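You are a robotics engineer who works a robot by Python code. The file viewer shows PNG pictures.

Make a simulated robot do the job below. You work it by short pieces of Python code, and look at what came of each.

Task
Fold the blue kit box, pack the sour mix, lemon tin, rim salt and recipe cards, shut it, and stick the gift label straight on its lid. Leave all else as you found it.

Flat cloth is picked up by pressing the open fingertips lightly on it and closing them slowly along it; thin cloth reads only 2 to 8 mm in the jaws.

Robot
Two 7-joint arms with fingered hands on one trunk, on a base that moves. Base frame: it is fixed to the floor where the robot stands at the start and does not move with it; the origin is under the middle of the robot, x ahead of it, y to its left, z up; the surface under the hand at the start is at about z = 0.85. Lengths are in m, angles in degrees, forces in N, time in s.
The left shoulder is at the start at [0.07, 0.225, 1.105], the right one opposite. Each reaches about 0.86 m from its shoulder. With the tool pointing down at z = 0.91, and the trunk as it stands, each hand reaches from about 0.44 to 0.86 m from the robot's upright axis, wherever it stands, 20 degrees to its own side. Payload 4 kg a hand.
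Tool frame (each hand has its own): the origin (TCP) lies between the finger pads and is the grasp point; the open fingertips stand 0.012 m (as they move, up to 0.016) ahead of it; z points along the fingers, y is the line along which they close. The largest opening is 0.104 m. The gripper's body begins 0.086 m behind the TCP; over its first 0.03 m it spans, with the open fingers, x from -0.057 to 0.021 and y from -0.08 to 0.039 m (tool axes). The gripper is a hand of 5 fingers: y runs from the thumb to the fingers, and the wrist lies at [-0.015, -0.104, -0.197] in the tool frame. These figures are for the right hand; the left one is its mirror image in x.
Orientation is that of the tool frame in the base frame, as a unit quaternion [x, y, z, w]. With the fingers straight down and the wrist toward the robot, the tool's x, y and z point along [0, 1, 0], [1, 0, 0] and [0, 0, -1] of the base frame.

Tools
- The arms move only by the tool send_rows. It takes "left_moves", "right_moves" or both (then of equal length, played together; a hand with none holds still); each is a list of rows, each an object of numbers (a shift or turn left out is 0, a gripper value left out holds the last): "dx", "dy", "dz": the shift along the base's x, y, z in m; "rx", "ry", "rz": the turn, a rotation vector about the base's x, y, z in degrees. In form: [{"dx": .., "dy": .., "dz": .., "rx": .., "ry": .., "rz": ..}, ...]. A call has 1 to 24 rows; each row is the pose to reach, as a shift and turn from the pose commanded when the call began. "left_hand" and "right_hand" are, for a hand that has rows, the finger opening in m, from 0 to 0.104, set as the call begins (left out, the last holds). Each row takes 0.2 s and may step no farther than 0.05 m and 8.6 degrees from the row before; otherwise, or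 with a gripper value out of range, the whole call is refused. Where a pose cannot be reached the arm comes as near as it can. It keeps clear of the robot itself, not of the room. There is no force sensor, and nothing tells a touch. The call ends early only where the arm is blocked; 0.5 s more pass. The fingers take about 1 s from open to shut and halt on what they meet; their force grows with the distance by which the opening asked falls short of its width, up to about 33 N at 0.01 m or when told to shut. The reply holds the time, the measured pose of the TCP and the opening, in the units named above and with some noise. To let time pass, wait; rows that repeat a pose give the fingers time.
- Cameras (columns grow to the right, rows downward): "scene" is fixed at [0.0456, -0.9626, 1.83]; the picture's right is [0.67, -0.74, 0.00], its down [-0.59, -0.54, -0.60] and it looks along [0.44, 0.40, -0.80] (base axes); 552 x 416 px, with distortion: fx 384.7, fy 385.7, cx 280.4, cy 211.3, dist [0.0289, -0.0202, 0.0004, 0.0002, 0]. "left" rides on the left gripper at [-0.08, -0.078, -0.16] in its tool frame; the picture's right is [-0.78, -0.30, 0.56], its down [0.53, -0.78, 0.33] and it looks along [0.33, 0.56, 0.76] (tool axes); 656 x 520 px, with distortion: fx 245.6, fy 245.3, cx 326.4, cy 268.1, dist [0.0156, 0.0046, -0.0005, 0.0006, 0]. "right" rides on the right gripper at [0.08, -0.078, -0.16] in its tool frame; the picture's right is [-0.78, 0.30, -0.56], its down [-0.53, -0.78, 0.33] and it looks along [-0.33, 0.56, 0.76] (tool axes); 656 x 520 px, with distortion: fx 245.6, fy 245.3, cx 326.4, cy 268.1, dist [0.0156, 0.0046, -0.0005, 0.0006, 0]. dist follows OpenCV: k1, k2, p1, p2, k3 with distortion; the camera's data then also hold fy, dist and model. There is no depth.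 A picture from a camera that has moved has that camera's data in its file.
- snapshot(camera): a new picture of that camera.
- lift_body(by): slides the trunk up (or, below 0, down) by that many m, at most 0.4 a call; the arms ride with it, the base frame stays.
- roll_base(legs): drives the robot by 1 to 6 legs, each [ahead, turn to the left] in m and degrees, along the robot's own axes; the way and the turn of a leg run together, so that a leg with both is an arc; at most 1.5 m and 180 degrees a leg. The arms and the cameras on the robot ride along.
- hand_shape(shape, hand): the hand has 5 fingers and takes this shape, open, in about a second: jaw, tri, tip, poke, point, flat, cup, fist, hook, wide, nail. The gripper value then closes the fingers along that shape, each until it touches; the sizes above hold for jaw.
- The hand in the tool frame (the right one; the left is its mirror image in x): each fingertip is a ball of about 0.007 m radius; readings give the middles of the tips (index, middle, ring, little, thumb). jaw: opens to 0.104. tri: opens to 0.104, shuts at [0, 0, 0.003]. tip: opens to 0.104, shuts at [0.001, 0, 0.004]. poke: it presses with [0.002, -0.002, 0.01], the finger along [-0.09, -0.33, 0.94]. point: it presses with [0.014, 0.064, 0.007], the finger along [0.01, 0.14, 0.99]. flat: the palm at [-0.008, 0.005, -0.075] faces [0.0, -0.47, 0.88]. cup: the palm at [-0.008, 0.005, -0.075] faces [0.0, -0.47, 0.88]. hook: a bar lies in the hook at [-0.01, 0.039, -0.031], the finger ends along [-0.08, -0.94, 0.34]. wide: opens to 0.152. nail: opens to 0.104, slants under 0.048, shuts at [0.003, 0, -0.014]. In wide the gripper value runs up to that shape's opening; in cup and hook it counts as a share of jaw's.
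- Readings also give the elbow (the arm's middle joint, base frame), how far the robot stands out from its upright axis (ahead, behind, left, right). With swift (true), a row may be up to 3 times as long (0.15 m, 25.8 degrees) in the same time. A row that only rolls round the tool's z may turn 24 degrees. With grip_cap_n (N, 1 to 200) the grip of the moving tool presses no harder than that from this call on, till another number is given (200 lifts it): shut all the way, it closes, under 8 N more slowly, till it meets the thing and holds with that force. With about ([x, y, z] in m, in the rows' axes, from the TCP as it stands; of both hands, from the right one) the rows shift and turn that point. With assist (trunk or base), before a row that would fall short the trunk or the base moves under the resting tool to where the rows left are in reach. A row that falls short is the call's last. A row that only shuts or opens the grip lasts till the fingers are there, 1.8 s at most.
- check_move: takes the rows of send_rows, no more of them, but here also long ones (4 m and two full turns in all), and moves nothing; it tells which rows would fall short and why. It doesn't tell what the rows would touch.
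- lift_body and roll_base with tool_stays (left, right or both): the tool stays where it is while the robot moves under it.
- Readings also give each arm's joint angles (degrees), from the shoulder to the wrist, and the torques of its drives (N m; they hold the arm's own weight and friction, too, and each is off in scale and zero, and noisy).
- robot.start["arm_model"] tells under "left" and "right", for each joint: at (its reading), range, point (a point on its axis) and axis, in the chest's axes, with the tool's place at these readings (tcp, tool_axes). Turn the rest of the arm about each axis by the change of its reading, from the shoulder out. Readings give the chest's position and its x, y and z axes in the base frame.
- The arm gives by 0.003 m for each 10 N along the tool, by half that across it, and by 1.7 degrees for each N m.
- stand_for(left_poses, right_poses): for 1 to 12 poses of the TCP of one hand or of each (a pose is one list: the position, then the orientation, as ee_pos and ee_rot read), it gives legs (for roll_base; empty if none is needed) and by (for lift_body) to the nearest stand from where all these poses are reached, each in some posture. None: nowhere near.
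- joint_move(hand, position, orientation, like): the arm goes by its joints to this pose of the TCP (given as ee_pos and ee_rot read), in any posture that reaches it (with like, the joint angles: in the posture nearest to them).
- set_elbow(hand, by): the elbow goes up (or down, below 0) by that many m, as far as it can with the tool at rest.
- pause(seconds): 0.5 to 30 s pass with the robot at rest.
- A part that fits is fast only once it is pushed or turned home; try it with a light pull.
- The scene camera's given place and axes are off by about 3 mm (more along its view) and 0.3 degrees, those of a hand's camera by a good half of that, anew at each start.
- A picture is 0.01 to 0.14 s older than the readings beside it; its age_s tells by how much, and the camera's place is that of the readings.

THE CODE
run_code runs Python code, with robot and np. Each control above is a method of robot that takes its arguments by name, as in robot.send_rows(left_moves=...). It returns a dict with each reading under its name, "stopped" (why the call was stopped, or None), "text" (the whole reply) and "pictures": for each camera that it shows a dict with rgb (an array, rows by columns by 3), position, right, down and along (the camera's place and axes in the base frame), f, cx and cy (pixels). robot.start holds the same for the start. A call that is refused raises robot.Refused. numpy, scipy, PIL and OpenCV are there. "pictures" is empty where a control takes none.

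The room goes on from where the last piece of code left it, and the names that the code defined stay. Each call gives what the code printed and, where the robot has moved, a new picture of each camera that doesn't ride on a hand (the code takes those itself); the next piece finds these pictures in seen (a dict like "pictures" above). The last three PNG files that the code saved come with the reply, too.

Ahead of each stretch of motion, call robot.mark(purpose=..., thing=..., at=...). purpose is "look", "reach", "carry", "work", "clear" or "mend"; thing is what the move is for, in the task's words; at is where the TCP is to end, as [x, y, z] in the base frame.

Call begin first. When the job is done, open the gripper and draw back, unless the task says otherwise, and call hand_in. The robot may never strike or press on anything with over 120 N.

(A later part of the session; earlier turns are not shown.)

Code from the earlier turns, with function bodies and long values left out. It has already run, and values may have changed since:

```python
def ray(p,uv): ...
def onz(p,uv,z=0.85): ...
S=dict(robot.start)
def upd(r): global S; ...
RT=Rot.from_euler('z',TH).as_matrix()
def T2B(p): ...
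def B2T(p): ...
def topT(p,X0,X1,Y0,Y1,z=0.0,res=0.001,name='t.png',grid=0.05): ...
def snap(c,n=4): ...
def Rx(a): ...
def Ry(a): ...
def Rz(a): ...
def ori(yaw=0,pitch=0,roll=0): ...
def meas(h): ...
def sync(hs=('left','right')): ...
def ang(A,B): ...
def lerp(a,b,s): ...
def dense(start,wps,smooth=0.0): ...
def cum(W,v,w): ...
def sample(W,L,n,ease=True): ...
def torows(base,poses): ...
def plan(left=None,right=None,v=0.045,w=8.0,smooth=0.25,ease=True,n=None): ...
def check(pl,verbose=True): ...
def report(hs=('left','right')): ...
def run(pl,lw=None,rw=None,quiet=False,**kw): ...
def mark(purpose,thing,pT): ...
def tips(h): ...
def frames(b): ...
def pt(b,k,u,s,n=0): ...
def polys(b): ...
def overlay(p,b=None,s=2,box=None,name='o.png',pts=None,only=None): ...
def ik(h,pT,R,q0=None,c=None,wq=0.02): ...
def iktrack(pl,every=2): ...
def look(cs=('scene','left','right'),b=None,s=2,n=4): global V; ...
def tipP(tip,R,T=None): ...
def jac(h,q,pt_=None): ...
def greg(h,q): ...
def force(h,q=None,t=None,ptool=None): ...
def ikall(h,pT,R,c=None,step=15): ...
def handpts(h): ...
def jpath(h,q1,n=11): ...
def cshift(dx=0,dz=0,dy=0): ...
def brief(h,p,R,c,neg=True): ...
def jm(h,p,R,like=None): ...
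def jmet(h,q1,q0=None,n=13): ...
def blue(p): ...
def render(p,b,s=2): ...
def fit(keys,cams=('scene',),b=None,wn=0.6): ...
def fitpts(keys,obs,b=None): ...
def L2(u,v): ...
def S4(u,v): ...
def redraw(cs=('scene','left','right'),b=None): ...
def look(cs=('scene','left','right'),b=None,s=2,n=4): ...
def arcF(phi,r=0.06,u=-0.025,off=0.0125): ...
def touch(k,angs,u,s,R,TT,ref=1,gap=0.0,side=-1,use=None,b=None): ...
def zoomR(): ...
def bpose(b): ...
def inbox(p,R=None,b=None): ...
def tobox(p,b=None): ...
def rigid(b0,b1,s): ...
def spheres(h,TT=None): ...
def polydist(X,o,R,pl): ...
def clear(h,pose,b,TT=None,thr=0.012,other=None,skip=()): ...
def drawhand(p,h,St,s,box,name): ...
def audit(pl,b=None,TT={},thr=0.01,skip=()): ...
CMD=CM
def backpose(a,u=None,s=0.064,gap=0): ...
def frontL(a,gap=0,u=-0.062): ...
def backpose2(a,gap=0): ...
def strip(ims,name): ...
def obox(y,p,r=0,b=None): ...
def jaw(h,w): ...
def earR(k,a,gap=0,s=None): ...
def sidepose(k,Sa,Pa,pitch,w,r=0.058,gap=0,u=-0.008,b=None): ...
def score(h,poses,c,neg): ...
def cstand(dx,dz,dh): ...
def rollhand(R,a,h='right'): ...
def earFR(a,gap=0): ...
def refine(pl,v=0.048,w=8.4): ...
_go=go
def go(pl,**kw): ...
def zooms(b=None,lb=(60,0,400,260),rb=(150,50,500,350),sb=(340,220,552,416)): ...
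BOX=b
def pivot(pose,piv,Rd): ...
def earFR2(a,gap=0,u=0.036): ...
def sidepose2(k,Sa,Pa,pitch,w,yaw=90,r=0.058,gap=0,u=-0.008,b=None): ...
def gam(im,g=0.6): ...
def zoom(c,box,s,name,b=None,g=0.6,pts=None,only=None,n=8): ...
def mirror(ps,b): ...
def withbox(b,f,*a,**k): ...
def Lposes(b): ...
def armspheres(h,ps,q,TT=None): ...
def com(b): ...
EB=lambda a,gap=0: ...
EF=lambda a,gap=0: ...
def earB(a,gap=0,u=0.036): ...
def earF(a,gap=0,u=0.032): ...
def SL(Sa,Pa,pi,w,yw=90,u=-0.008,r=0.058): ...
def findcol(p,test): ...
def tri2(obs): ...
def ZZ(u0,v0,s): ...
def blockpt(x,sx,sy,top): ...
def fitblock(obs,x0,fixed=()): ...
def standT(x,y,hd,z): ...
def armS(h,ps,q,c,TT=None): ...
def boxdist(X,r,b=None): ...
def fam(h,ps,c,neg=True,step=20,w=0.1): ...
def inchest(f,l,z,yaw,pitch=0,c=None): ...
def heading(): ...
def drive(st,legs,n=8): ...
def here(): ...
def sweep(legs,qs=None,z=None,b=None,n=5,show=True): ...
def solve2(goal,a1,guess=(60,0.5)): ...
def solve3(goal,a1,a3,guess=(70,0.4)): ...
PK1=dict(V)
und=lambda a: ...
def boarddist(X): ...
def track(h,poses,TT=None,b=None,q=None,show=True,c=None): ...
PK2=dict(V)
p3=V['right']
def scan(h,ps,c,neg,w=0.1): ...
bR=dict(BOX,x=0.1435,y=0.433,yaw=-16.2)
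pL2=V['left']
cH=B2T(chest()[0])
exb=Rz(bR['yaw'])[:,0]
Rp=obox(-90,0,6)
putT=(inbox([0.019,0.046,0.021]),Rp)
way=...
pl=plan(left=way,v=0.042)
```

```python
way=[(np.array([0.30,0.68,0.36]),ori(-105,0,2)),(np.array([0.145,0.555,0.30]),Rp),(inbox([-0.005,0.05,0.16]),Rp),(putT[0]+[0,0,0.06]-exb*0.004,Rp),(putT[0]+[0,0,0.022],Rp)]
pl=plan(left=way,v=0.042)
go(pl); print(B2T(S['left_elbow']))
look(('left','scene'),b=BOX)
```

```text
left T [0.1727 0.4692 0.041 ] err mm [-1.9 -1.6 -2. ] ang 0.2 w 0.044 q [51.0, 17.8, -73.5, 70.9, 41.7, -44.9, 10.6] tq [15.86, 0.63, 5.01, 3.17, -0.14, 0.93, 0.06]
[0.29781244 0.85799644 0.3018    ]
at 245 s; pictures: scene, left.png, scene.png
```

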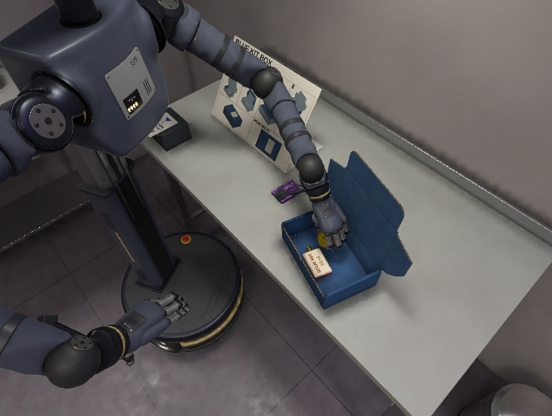

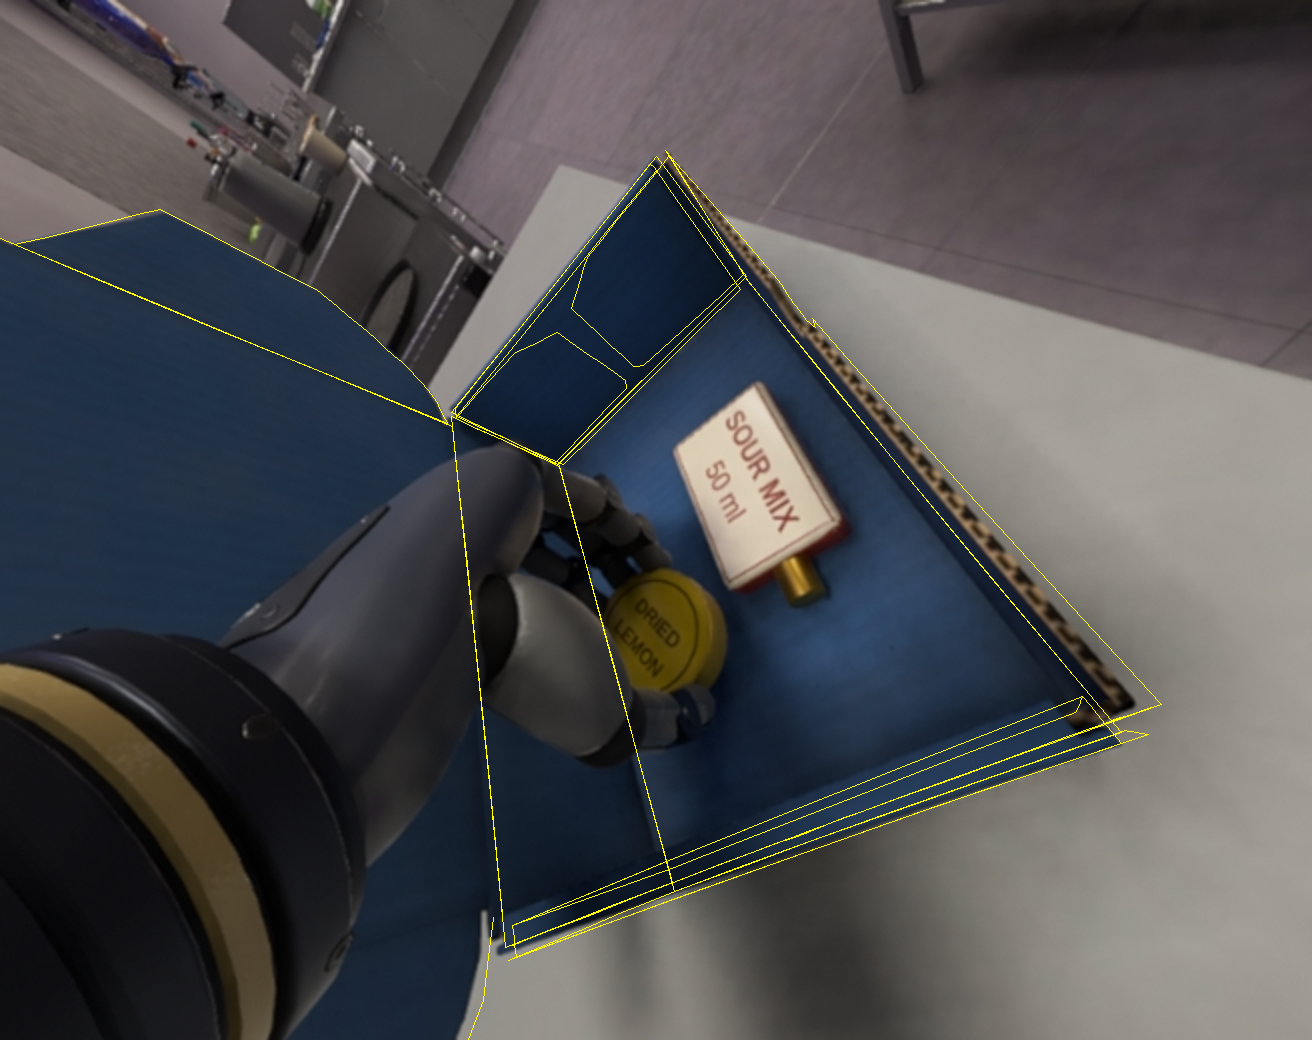

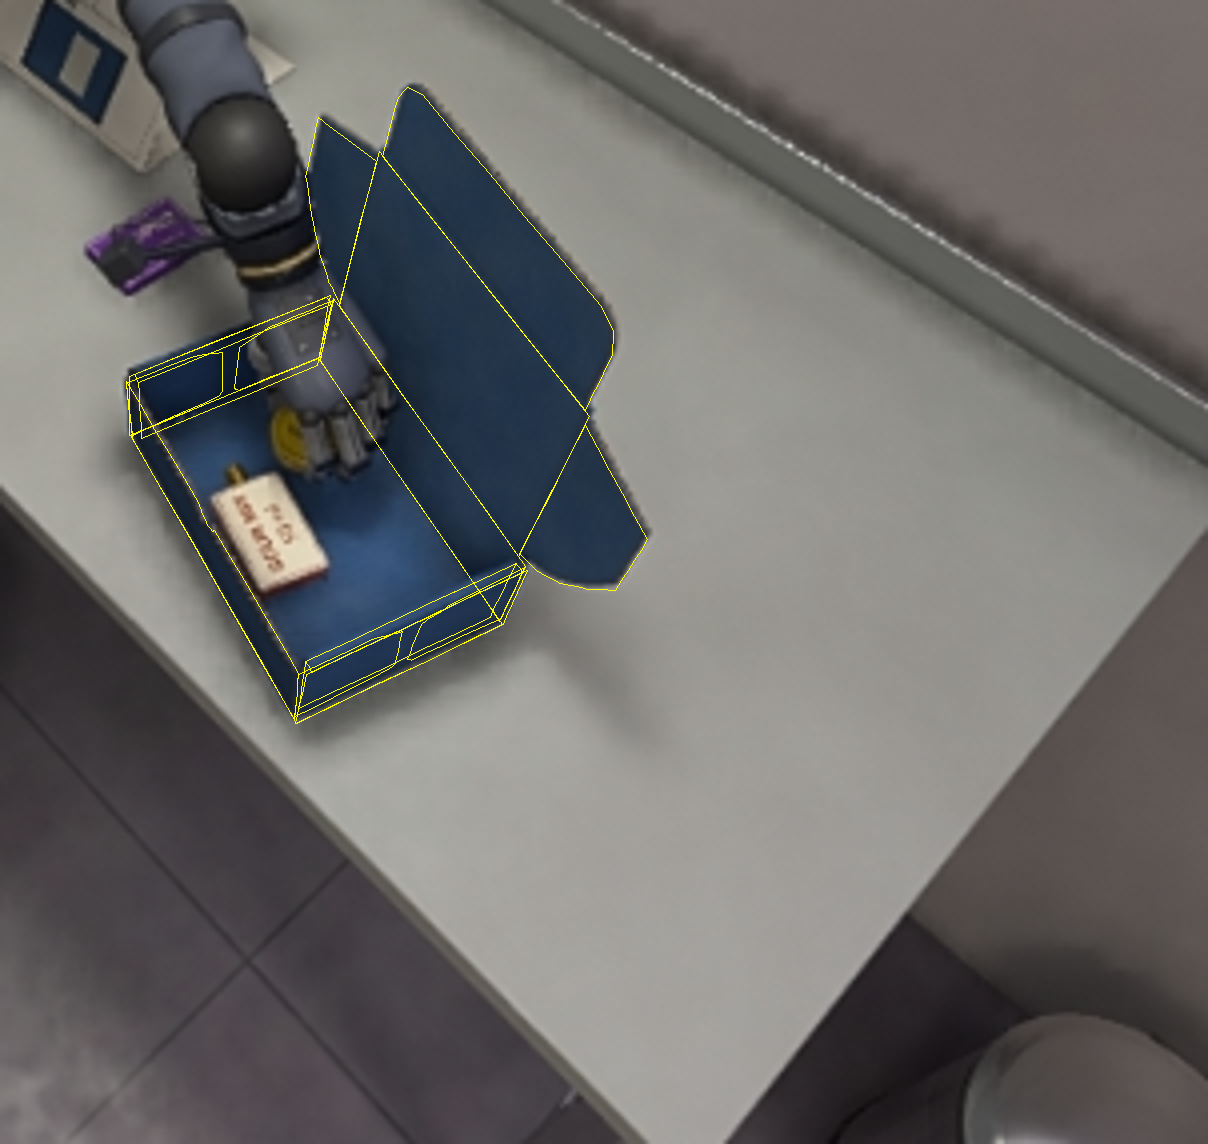

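```python
pLb=V['left']
print('flask',[np.round(tobox(B2T(onz(pLb,L2(*uv),0.867))),4) for uv in ((760,383),(673,450),(730,588),(843,520))])
putT=(inbox([0.024,0.046,0.021]),Rp)
go(plan(left=[putT],n=2)); print(force('left'))
mark('clear','lemon tin',putT[0]+[0,0,0.15])
_go({'left':[CMD['left']]},lw=0.07); print(S['left_fingertips'])
look(('left',))
```

```text
flask [array([-0.0586, -0.0437,  0.017 ]), array([-0.0058, -0.0482,  0.017 ]), array([-0.0028,  0.0341,  0.017 ]), array([-0.0554,  0.0367,  0.017 ])]
left T [0.1785 0.4675 0.0204] err mm [-0.9 -2.  -0.6] ang 0.4 w 0.044 q [49.8, 16.8, -73.7, 66.9, 42.2, -41.7, 8.6] tq [15.01, 0.88, 3.67, 2.66, -0.11, 0.62, 0.02]
[-0.7  2.1  4.6]
left T [0.1788 0.4692 0.018 ] err mm [-0.5 -0.2 -3. ] ang 0.4 w 0.0709 q [49.8, 16.8, -73.7, 66.9, 42.0, -41.7, 8.7] tq [16.36, -0.26, 4.65, 2.53, -0.06, 0.83, 0.0]
[[-0.0071, 0.0424, 0.0037], [0.011, 0.0424, 0.0038], [0.0269, 0.0423, 0.0], [0.0434, 0.0439, -0.0129], [0.0004, -0.0427, 0.0033]]
at 247 s; pictures: scene, left.png
```

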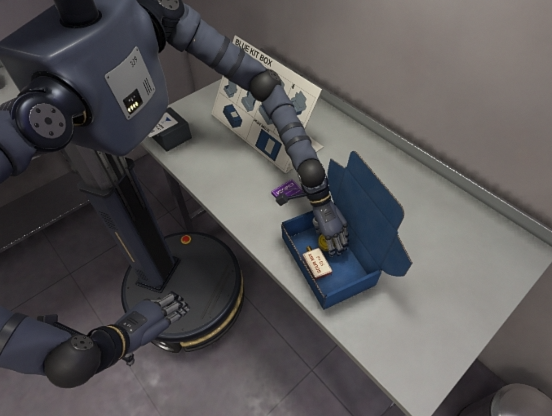

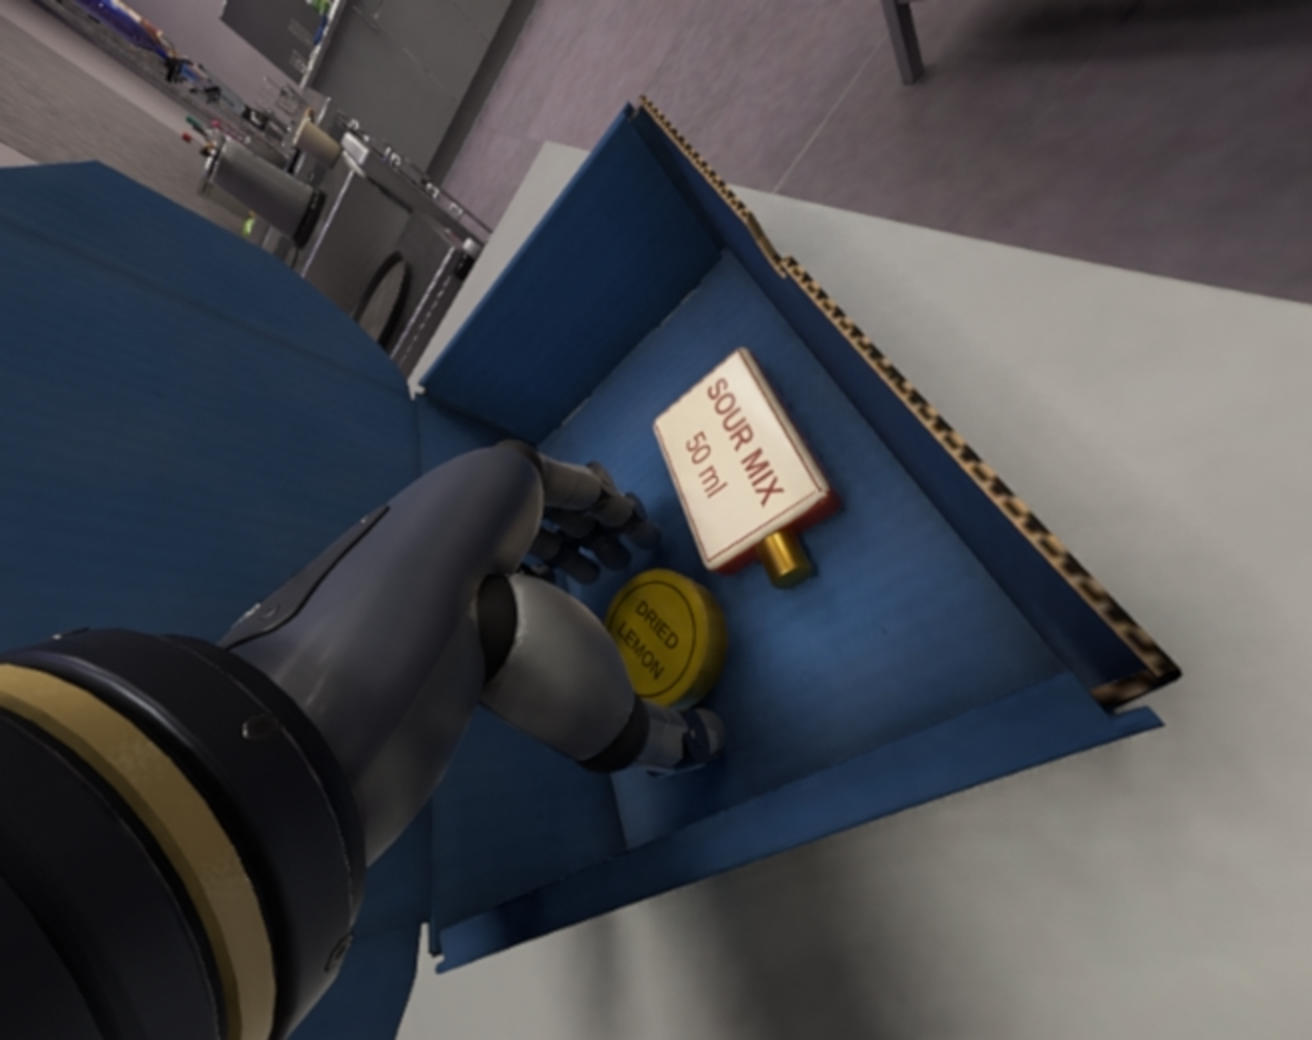

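```python
print('splash top end',tri2([(PK2['right'],L2(800,196)),(PK1['right'],L2(806,791))]),tri2([(PK2['right'],L2(800,196)),(p3,L2(861,153))]))
for uv in ((738,0),(660,240),(595,425)):
    d=RT.T@ray(pL2,L2(*uv)); o=B2T(pL2['position']); t=(0.671-o[0])/d[0]; print(np.round(o+t*d,3))
sc_=np.array([0.599,1.1385,0])
for yw,rl,w_,sx,sy in ((-50,0,0.08,0.006,0.002),(-50,6,0.08,0.006,0.002),(-56,5,0.082,0.006,0.002),(-56,0,0.082,0.008,0.003)):
    R_=ori(yw,0,rl); ps=(sc_-R_[:,0]*sx-R_[:,1]*sy+[0,0,0.0145],R_); sp=spheres('left',jaw('left',w_)); X=ps[0]+sp[:,:3]@R_.T
    k=(X[:,0]+sp[:,3]).argmax(); print(yw,rl,'max X %.4f at z %.3f'%(X[k,0]+sp[k,3],X[k,2]),'board',scan('left',ps,standT(cH[0],cH[1],-22,cH[2]),True,w_))
```

```text
splash top end (array([0.66947322, 1.34512484, 0.04864218]), [array([-0.4, -0. ]), array([0.3, 0.2])]) (array([0.66976335, 1.34257763, 0.0497637 ]), [array([0.1, 0.2]), array([-0.1, -0.2])])
[0.671 0.828 0.054]
[0.671 1.022 0.047]
[0.671 1.155 0.046]
-50 0 max X 0.6686 at z 0.052 board [(-113, 18, 40, 32, 641), (-85, 49, 37, 33, 641), (-58, 51, 33, 32, 641), (-34, 51, 29, 26, 639), (-13, 51, 26, 16, 628), (4, 46, 24, 2, 600), (22, 38, 24, -16, 560), (39, 30, 24, -35, 517), (56, 24, 26, -44, 480)]
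-50 6 max X 0.6659 at z 0.047 board [(-112, 34, 41, 19, 623), (-83, 57, 36, 21, 623), (-55, 57, 32, 20, 623), (-31, 57, 28, 15, 623), (-11, 54, 25, 6, 618), (6, 44, 23, -9, 598), (23, 35, 22, -26, 551), (39, 27, 23, -41, 503), (57, 20, 25, -42, 462)]
-56 5 max X 0.6648 at z 0.046 board [(-113, 21, 40, 28, 636), (-84, 52, 37, 29, 636), (-57, 53, 33, 29, 636), (-33, 53, 29, 24, 635), (-12, 53, 26, 13, 626), (5, 46, 24, 0, 600), (22, 37, 23, -18, 557), (39, 29, 24, -36, 513), (56, 23, 26, -41, 475)]
-56 0 max X 0.6649 at z 0.052 board [(-113, 11, 40, 35, 648), (-86, 41, 37, 36, 649), (-59, 48, 33, 34, 647), (-35, 48, 30, 29, 641), (-14, 48, 27, 20, 627), (3, 47, 25, 5, 601), (21, 39, 24, -12, 564), (38, 32, 25, -31, 524), (56, 26, 26, -47, 490)]
at 247 s; pictures: none, as the robot has not moved
```

```python
hi62=(np.array([0.457,0.812,0.355]),ori(-100,0))
way=[(putT[0]+[0,0,0.06]-exb*0.005,Rp),(inbox([-0.005,0.05,0.16]),Rp),(np.array([0.145,0.555,0.30]),Rp),(np.array([0.30,0.68,0.36]),ori(-103,0,2)),hi62]
pl=plan(left=way,v=0.045); audit(pl,BOX,{},0.01)
go(pl); print(B2T(S['left_elbow']))
assert B2T(S['left_elbow'])[2]>0.42
Ra=ori(-56,0); gA=(sc_-Ra[:,0]*0.008-Ra[:,1]*0.003+[0,0,0.0145],Ra)
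mark('reach','rim salt',gA[0])
r=upd(robot.roll_base(legs=[[0,-22-heading()]])); sync(); print(here()); report(['left'])
preA=(gA[0]+[-0.006,0.014,0.045],Ra)
pl=plan(left=[(np.array([0.52,1.25,0.30]),ori(-58,0)),(np.array([0.575,1.23,0.17]),Ra),(np.array([0.585,1.17,0.085]),Ra),preA],v=0.04)
track('left',pl['left']+[gA],jaw('left',0.082)); print(check(pl,False)['text'])
```

```text
left 0 {'B': ('link', 9)}
left T [0.4557 0.8094 0.3563] err mm [-1.3 -2.6  1.3] ang 0.4 w 0.071 q [54.3, 96.4, -47.3, 108.8, 111.6, -61.7, -27.0] tq [5.71, 9.05, 6.88, -1.06, 0.35, 0.64, 0.02]
[0.39453829 1.20665869 0.5223    ]
(np.float64(-0.12275058779987194), np.float64(0.9977290009307219), np.float64(-21.381899840244568))
left T [0.4389 1.2333 0.3558] err mm [0. 0. 0.] ang 0.0 w 0.071 q [54.2, 96.4, -47.2, 108.8, 111.6, -61.7, -27.0] tq [6.29, 8.92, 6.83, -1.1, 0.31, 0.68, 0.04]
left 0 [0.455 1.237 0.345] [ 54  94 -48 106 111 -62 -28] e 0.0 0.0 elbow [0.15 1.49 0.51] board 0.080(-68) wall 0.139 
left 1 [0.486 1.243 0.323] [ 53  89 -48  99 108 -62 -32] e 0.0 0.0 elbow [0.17 1.48 0.49] board 0.087(-68) wall 0.108 
left 2 [0.513 1.245 0.296] [ 52  84 -49  92 106 -62 -35] e 0.0 0.0 elbow [0.19 1.47 0.48] board 0.102(-68) wall 0.080 
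left 3 [0.534 1.244 0.263] [ 51  80 -51  87 105 -60 -37] e 0.0 0.0 elbow [0.2  1.46 0.46] board 0.115(-40) wall 0.059 
left 4 [0.55  1.239 0.228] [ 50  76 -52  82 103 -57 -39] e 0.0 0.0 elbow [0.22 1.45 0.44] board 0.114(-40) wall 0.043 
left 5 [0.564 1.231 0.193] [ 49  71 -53  77 102 -54 -41] e 0.0 0.0 elbow [0.23 1.43 0.42] board 0.102(-20) wall 0.029 
left 6 [0.574 1.218 0.158] [ 47  67 -54  73 101 -52 -43] e 0.0 0.0 elbow [0.24 1.42 0.41] board 0.069(-20) wall 0.019 
left 7 [0.58  1.198 0.125] [ 47  62 -55  69  99 -49 -44] e 0.0 0.0 elbow [0.25 1.4  0.39] board 0.039(-20) wall 0.013 
left 8 [0.584 1.176 0.094] [ 46  57 -57  66  97 -46 -44] e 0.0 0.0 elbow [0.26 1.38 0.37] board 0.021(-20) wall 0.009 
left 9 [0.585 1.159 0.07 ] [ 46  54 -57  63  96 -44 -44] e 0.0 0.0 elbow [0.26 1.36 0.36] board 0.026(-20) wall 0.008 
left 10 [0.585 1.151 0.06 ] [ 45  52 -58  61  96 -43 -45] e 0.0 0.0 elbow [0.27 1.36 0.35] board 0.031(-20) wall 0.008 
left 11 [0.591 1.137 0.014] [ 44  45 -57  51  97 -41 -52] e 0.0 0.0 elbow [0.27 1.32 0.33] board 0.035(-11) wall 0.002 
every row is in reach
left fingertips at the last pose, as now bent (base frame): [[1.071, -0.055, 0.905], [1.086, -0.047, 0.905], [1.1, -0.039, 0.909], [1.115, -0.033, 0.922], [1.036, 0.023, 0.906]]
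at 253 s; pictures: scene
```

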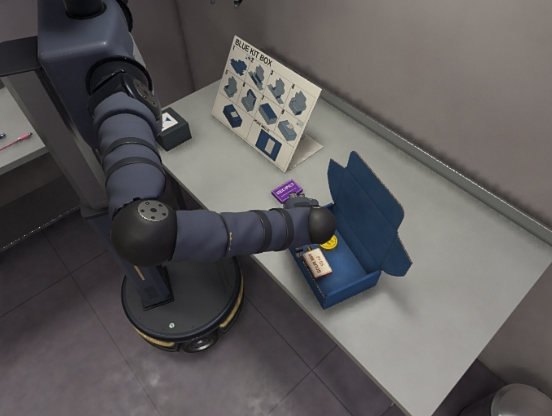

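```python
preA=(gA[0]+[-0.005,0.010,0.03],Ra)
pl=plan(left=[(np.array([0.52,1.255,0.28]),ori(-58,0)),(np.array([0.575,1.235,0.12]),Ra),(np.array([0.585,1.19,0.058]),Ra),preA],v=0.04)
track('left',pl['left'][5:],jaw('left',0.082))
go(pl,lw=0.082); print(B2T(S['left_elbow']))
look(('left',))
```

```text
left 0 [0.551 1.244 0.189] [ 47  74 -54  79 105 -53 -44] e 0.0 0.0 elbow [0.22 1.44 0.43] board 0.106(-20) wall 0.042 
left 1 [0.563 1.237 0.154] [ 46  70 -55  74 105 -50 -46] e 0.0 0.0 elbow [0.23 1.43 0.41] board 0.079(-20) wall 0.030 
left 2 [0.573 1.228 0.119] [ 45  65 -56  68 104 -48 -49] e 0.0 0.0 elbow [0.24 1.41 0.39] board 0.057(-20) wall 0.020 
left 3 [0.58  1.211 0.086] [ 44  60 -57  63 103 -46 -51] e 0.0 0.0 elbow [0.25 1.39 0.37] board 0.043(-20) wall 0.012 
left 4 [0.584 1.185 0.06 ] [ 45  55 -58  60 101 -44 -51] e 0.0 0.0 elbow [0.26 1.37 0.36] board 0.037(-20) wall 0.008 
left 5 [0.585 1.159 0.048] [ 45  52 -59  59  99 -42 -48] e 0.0 0.0 elbow [0.27 1.36 0.35] board 0.037(-20) wall 0.007 
left 6 [0.586 1.147 0.044] [ 46  51 -60  59  98 -42 -47] e 0.0 0.0 elbow [0.27 1.35 0.35] board 0.039(-20) wall 0.007 
left T [0.5856 1.1471 0.0446] err mm [-0.1  0.6  0.1] ang 0.2 w 0.0829 q [44.8, 50.0, -57.9, 57.9, 96.9, -42.3, -47.5] tq [13.23, 9.12, 4.99, 1.71, 0.58, 0.69, -0.01]
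[0.26675403 1.34491017 0.3443    ]
at 256 s; pictures: scene, left.png
```

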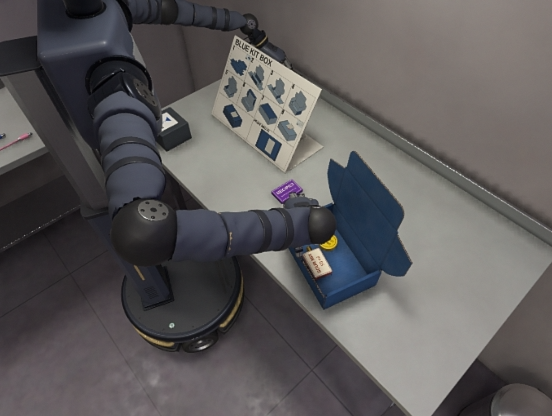

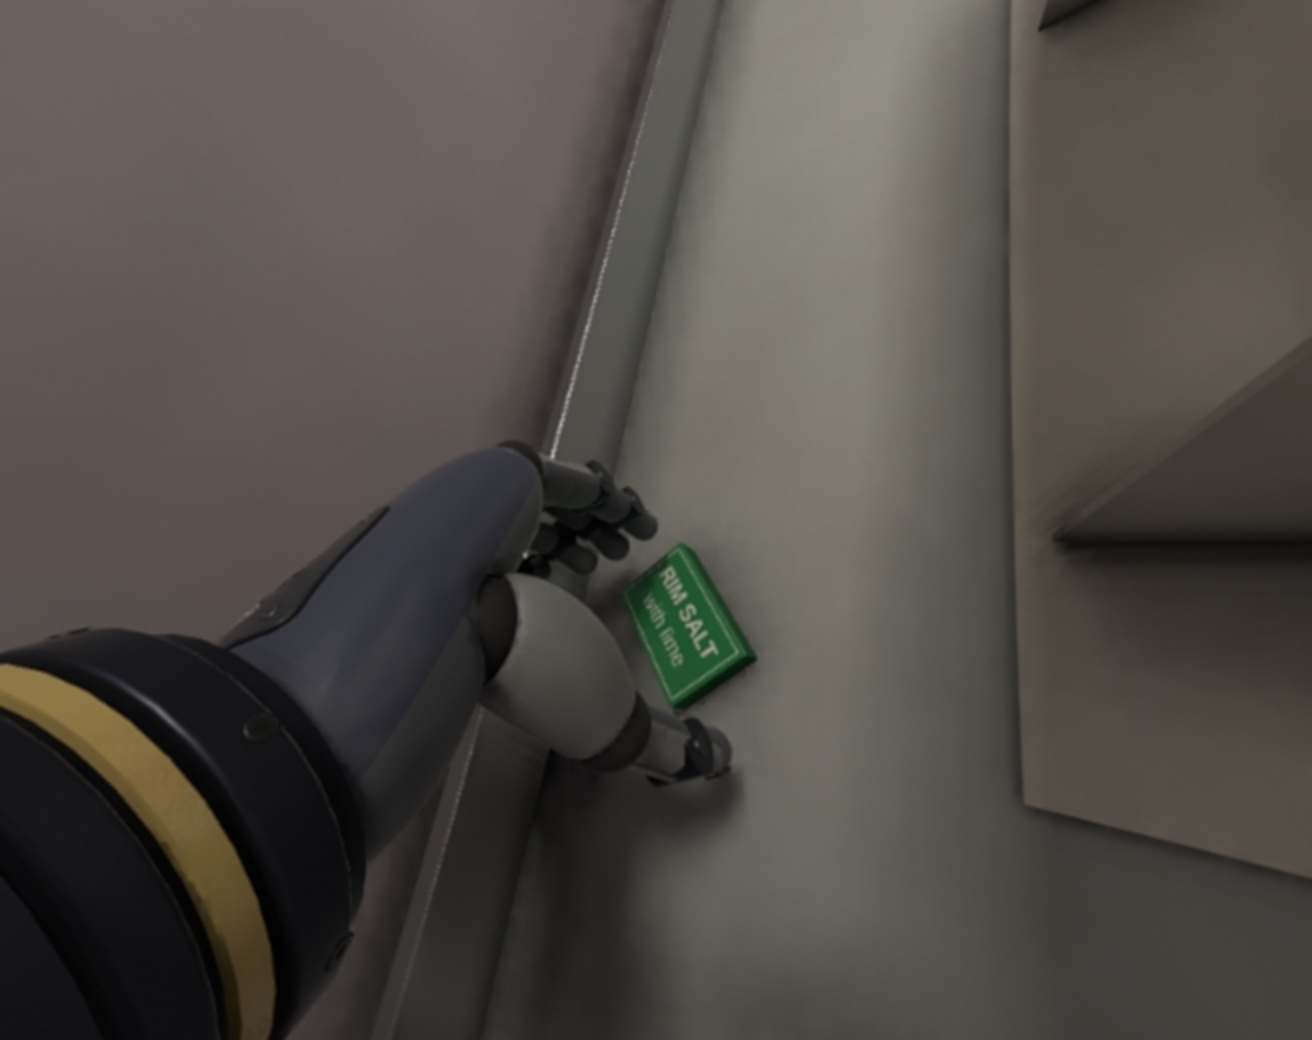

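```python
pA=V['left']; Z=ZZ(325,175,7)
zoom('left',(305,262,385,362),10,'z1.png',None,0.7)
cor=[((683,543),(310,62)),((623,595),(115,207)),((672,708),(243,478)),((746,657),(465,322))]
for a,b in cor: print(tri2([(pA,L2(*a)),(pL2,Z(*b))]), np.round(B2T(onz(pA,L2(*a),0.865)),4))
print(tri2([(pA,L2(1025,803)),(pL2,L2(985,523))]))
print('backsplash',[np.round(B2T(onz(pA,L2(*uv),0.852)),4) for uv in ((722,10),(650,350),(545,790))])
```

```text
(array([0.60455257, 1.10074984, 0.01412043]), [array([-0.6, -0.1]), array([0.5, 0.1])]) [0.6033 1.1011 0.015 ]
(array([0.6325039 , 1.12891826, 0.01721977]), [array([-0.8, -0.1]), array([0.6, 0.2])]) [0.6334 1.1285 0.015 ]
(array([0.594823  , 1.17578816, 0.01315484]), [array([0.2, 0. ]), array([-0.1, -0. ])]) [0.5938 1.1757 0.015 ]
(array([0.56298055, 1.15034101, 0.01638393]), [array([-0.5, -0. ]), array([0.4, 0. ])]) [0.5632 1.1502 0.015 ]
(array([0.47424809, 1.1793978 , 0.00142753]), [array([1.3, 0.1]), array([-0.9,  0.1])])
backsplash [array([0.6691, 0.6305, 0.002 ]), array([0.6645, 0.9635, 0.002 ]), array([0.668 , 1.2282, 0.002 ])]
at 256 s; pictures: z1.png
```

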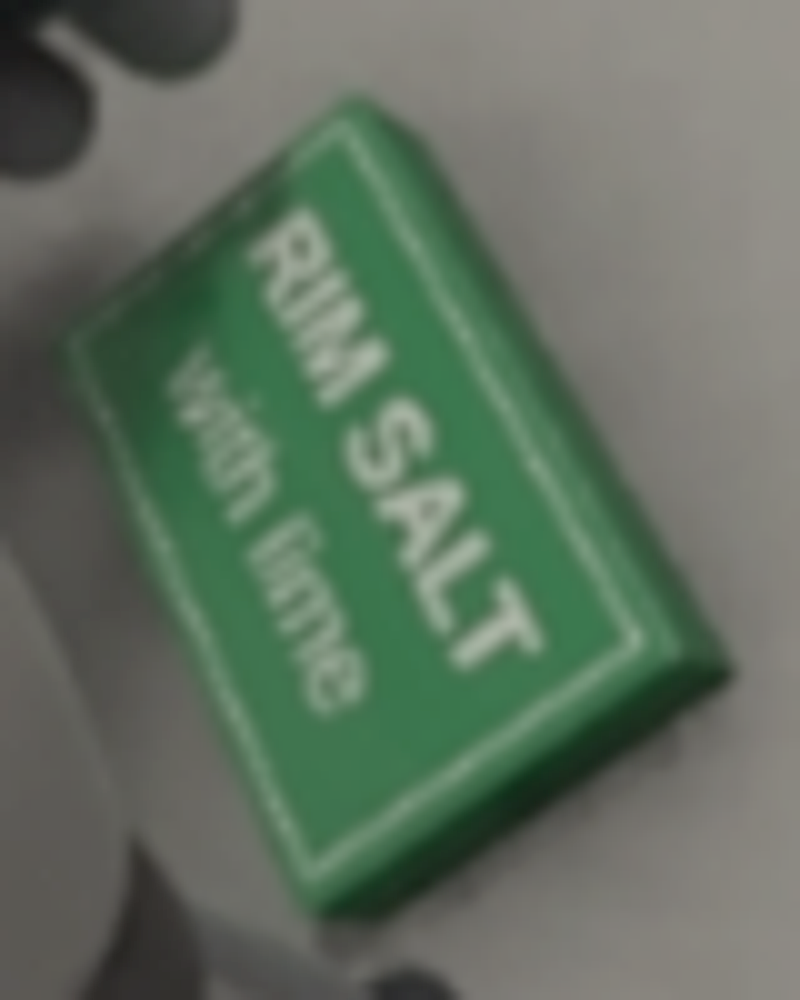

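```python
sc_=np.array([0.5984,1.1389,0]); gA=(sc_-Ra[:,0]*0.007-Ra[:,1]*0.002+[0,0,0.014],Ra)
Qa=ori(-50,0); print(np.round((gA[0]+np.array(S['left_fingertips'])@Ra.T-sc_)@Qa,4))
go({'left':[(gA[0]+[-0.001,0.002,0.016],Ra),(gA[0]+[0,0,0.004],Ra),gA]}); print(force('left'))
_go({'left':[CMD['left']]},lw=0.0,grip_cap_n=15)
print(np.round((tips('left')-sc_)@Qa,4),force('left'))
look(('left',))
```

```text
[[-0.0176  0.0443 -0.0105]
 [-0.001   0.0466 -0.0103]
 [ 0.0158  0.0473 -0.0139]
 [ 0.0301  0.0497 -0.0282]
 [-0.0016 -0.0514 -0.0106]]
left T [0.5897 1.1358 0.0135] err mm [-1.8 -0.9 -0.5] ang 0.3 w 0.0829 q [44.2, 44.6, -56.8, 50.2, 97.7, -41.3, -52.3] tq [14.54, 8.51, 4.05, 1.99, 0.42, 0.58, 0.09]
[-0.9 -0.8  0.5]
left T [0.5902 1.1366 0.0131] err mm [-1.3  0.  -0.9] ang 0.3 w 0.0588 q [44.1, 44.8, -56.8, 50.5, 97.6, -41.2, -52.2] tq [14.35, 7.94, 4.32, 1.88, 0.54, 0.6, 0.02]
[[-0.0158  0.0324 -0.0096]
 [ 0.0001  0.0325 -0.0093]
 [ 0.016   0.033  -0.0128]
 [ 0.0305  0.0344 -0.0245]
 [-0.0054 -0.0423 -0.01  ]] [-1.1 -0.3  0.9]
at 259 s; pictures: scene, left.png
```

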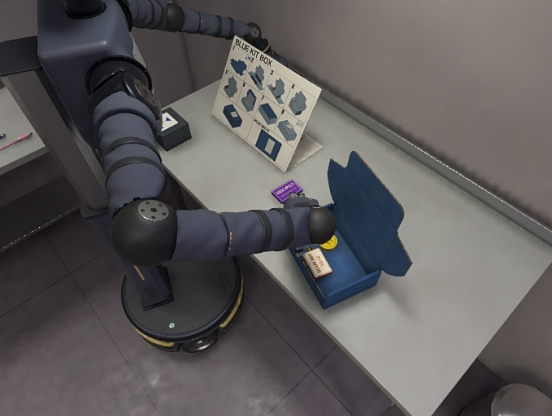

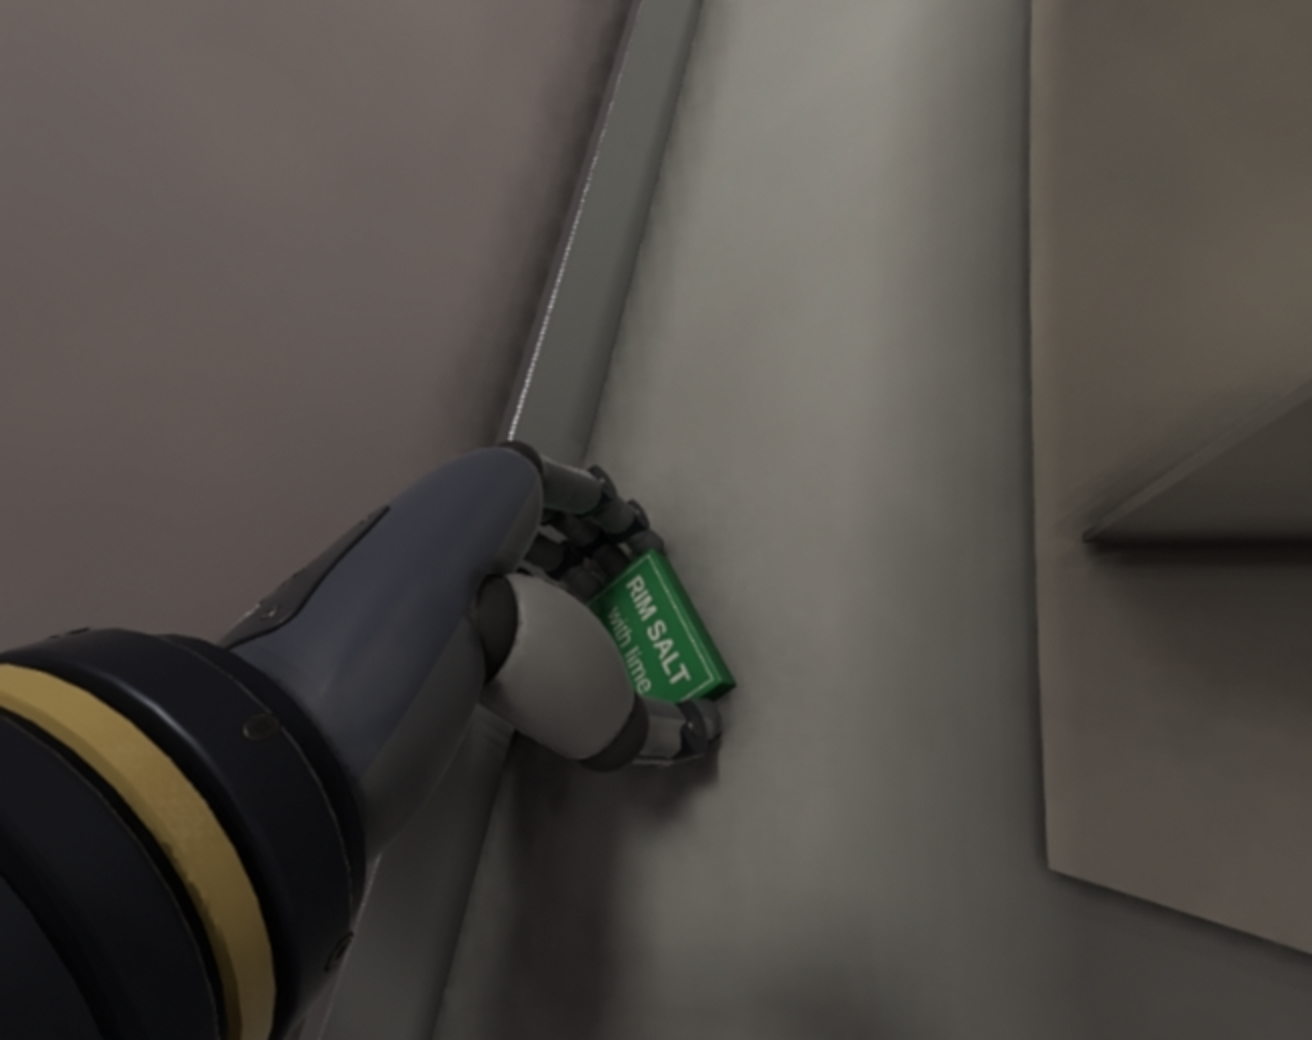

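```python
Rp2=obox(-91,0,7); putA=(inbox([0.017,-0.043,0.0195]),Rp2)
hiA=(np.array([0.455,1.20,0.36]),ori(-60,0))
pl=plan(left=[(gA[0]+[-0.003,0.006,0.03],Ra),(np.array([0.585,1.19,0.06]),Ra),(np.array([0.575,1.235,0.12]),Ra),(np.array([0.53,1.255,0.30]),ori(-58,0)),hiA],v=0.04)
mark('carry','rim salt',putA[0])
go(pl); print(B2T(S['left_elbow']),S['left_fingertips'])
assert 0.05<S['left_width']<0.07 and B2T(S['left_elbow'])[2]>0.42
r=upd(robot.roll_base(legs=[[0,-68-heading()]])); sync(); print(here()); report(['left'])
way=[(np.array([0.29,0.64,0.37]),ori(-106,0,3)),(np.array([0.135,0.52,0.30]),Rp2),(inbox([-0.005,-0.03,0.16]),Rp2),(putA[0]+[0,0,0.06]-exb*0.003,Rp2),(putA[0]+[0,0,0.02],Rp2)]
pl=plan(left=way,v=0.042)
audit(pl,BOX,{},0.03); track('left',pl['left']+[putA],None,BOX); print(check(pl,False)['text'])
look(('left',),b=BOX)
```

```text
left T [0.4563 1.1986 0.359 ] err mm [ 1.3 -1.4 -1. ] ang 0.3 w 0.0576 q [53.7, 87.6, -42.1, 106.9, 105.0, -66.7, -21.1] tq [8.23, 8.44, 6.97, -1.28, 0.4, 0.77, -0.08]
[0.17035161 1.48085083 0.4923    ] [[-0.0054, 0.0359, 0.0044], [0.0115, 0.035, 0.0039], [0.0273, 0.0339, 0.0003], [0.0422, 0.0324, -0.0117], [0.0008, -0.0388, 0.0035]]
(np.float64(-0.12273999590979348), np.float64(0.9986344774968816), np.float64(-68.16581985545865))
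left T [0.4203 0.7144 0.3598] err mm [0. 0. 0.] ang 0.0 w 0.0574 q [53.6, 87.6, -42.0, 106.8, 105.1, -66.8, -21.2] tq [7.9, 8.2, 6.54, -0.95, 0.41, 0.86, -0.02]
left 14 {'B': ('lit', 30), 'BR': ('link', 29), 'L': ('link', 23), 'SR': ('link', 28), 'PR': ('link', 22), 'IR': ('link', 22)}
left 15 {'FR': ('link', 28), 'B': ('link', 17), 'BR': ('link', 14), 'L': ('link', 18), 'SR': ('link', 16), 'PR': ('link', 8), 'IR': ('link', 8)}
left 16 {'base': ('idx', 24), 'FR': ('link', 27), 'B': ('link', 16), 'BR': ('link', 13), 'L': ('link', 18), 'SR': ('link', 16), 'PR': ('link', 8), 'IR': ('link', 8), 'table': ('idx', 27)}
left 0 [0.402 0.704 0.361] [ 55  86 -42 109 102 -67 -17] e 0.0 0.0 elbow [0.43 1.1  0.49] board 0.087(-36) wall 0.171 arm-box T 0.378
left 1 [0.366 0.684 0.364] [ 57  80 -42 114  95 -70  -7] e 0.0 0.0 elbow [0.44 1.08 0.47] board 0.107(-36) wall 0.170 arm-box T 0.351
left 2 [0.331 0.663 0.365] [ 60  74 -43 117  88 -72   1] e 0.0 0.0 elbow [0.44 1.04 0.46] board 0.133(-1) wall 0.167 arm-box T 0.326
left 3 [0.296 0.64  0.362] [ 63  67 -45 119  82 -75   8] e 0.0 0.0 elbow [0.44 1.01 0.45] board 0.119(-1) wall 0.168 arm-box T 0.301
left 4 [0.262 0.617 0.354] [ 64  60 -48 120  75 -78  14] e 0.0 0.0 elbow [0.43 0.97 0.43] board 0.107(-1) wall 0.174 arm-box T 0.276
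left 5 [0.23  0.594 0.343] [ 65  53 -52 119  69 -79  19] e 0.0 0.0 elbow [0.42 0.93 0.42] board 0.096(-1) wall 0.185 arm-box T 0.251
left 6 [0.2   0.57  0.329] [ 66  47 -55 118  63 -80  22] e 0.0 0.0 elbow [0.41 0.9  0.41] board 0.087(-1) wall 0.200 arm-box T 0.229
left 7 [0.172 0.544 0.311] [ 66  40 -59 114  58 -80  24] e 0.0 0.0 elbow [0.39 0.87 0.4 ] board 0.080(-1) wall 0.218 arm-box T 0.206
left 8 [0.151 0.517 0.288] [ 65  35 -62 109  53 -78  24] e 0.0 0.0 elbow [0.37 0.84 0.39] board 0.077(-1) wall 0.237 arm-box T 0.179
left 9 [0.138 0.489 0.26 ] [ 64  30 -64 103  49 -75  23] e 0.0 0.0 elbow [0.35 0.82 0.38] board 0.077(-1) wall 0.256 arm-box T 0.151
left 10 [0.133 0.462 0.23 ] [ 63  26 -66  95  47 -70  21] e 0.0 0.0 elbow [0.33 0.81 0.37] board 0.079(-1) wall 0.272 arm-box T 0.120
left 11 [0.132 0.437 0.197] [ 62  23 -67  87  45 -65  18] e 0.0 0.0 elbow [0.32 0.8  0.36] board 0.084(-1) wall 0.289 arm-box T 0.091
left 12 [0.133 0.414 0.162] [ 60  19 -69  78  45 -60  15] e 0.0 0.0 elbow [0.3  0.79 0.35] board 0.093(-1) wall 0.307 arm-box T 0.066
left 13 [0.137 0.397 0.125] [ 59  16 -69  69  44 -54  12] e 0.0 0.0 elbow [0.28 0.78 0.34] board 0.104(-1) wall 0.325 arm-box T 0.048
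left 14 [0.143 0.389 0.085] [ 57  13 -70  61  45 -48   8] e 0.0 0.0 elbow [0.27 0.78 0.33] board 0.111(-1) wall 0.340 arm-box T 0.039
left 15 [0.147 0.386 0.054] [ 55  11 -71  55  45 -43   5] e 0.0 0.0 elbow [0.25 0.78 0.32] board 0.118(-1) wall 0.352 arm-box T 0.035
left 16 [0.148 0.386 0.039] [ 55  10 -71  52  46 -41   4] e 0.0 0.0 elbow [0.25 0.78 0.31] board 0.122(-1) wall 0.359 arm-box L 0.033
left 17 [0.148 0.386 0.019] [ 54   8 -71  47  47 -38   2] e 0.0 0.0 elbow [0.24 0.78 0.31] board 0.129(-1) wall 0.369 arm-box L 0.032
every row is in reach
left fingertips at the last pose, as now bent (base frame): [[0.526, -0.765, 0.885], [0.542, -0.77, 0.887], [0.557, -0.775, 0.893], [0.569, -0.779, 0.906], [0.561, -0.697, 0.886]]
at 265 s; pictures: scene, left.png
```

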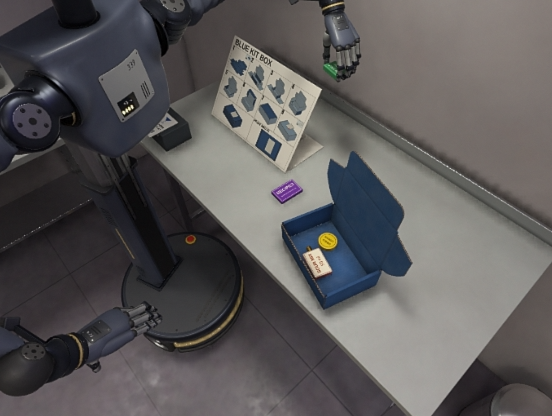

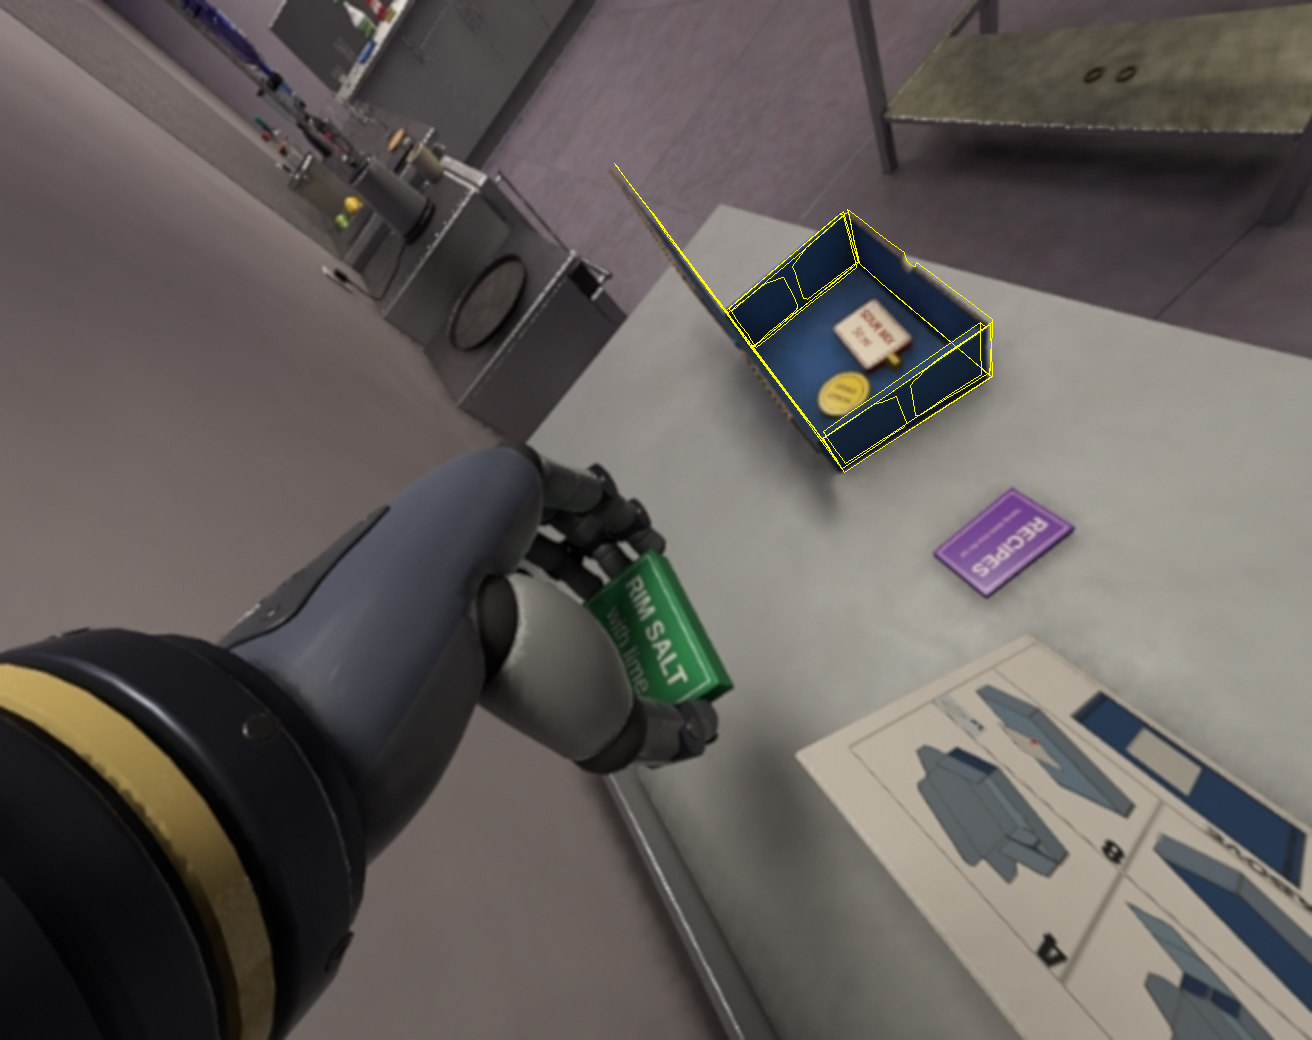

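```python
putA=(inbox([0.017,-0.039,0.0195]),Rp2)
way=[(np.array([0.29,0.64,0.37]),ori(-106,0,3)),(np.array([0.135,0.52,0.30]),Rp2),(inbox([-0.005,-0.025,0.16]),Rp2),(putA[0]+[0,0,0.06]-exb*0.003,Rp2),(putA[0]+[0,0,0.02],Rp2)]
go(plan(left=way,v=0.042)); print(B2T(S['left_elbow']))
look(('left','scene'),b=BOX)
```

```text
left T [0.1479 0.3896 0.0392] err mm [-1.1 -0.2 -0.3] ang 0.1 w 0.0573 q [53.6, 10.5, -68.9, 53.8, 44.5, -42.2, 3.5] tq [17.34, -0.99, 3.96, 2.62, -0.01, 0.87, -0.03]
[0.24897483 0.78611969 0.3084    ]
at 269 s; pictures: scene, left.png, scene.png
```

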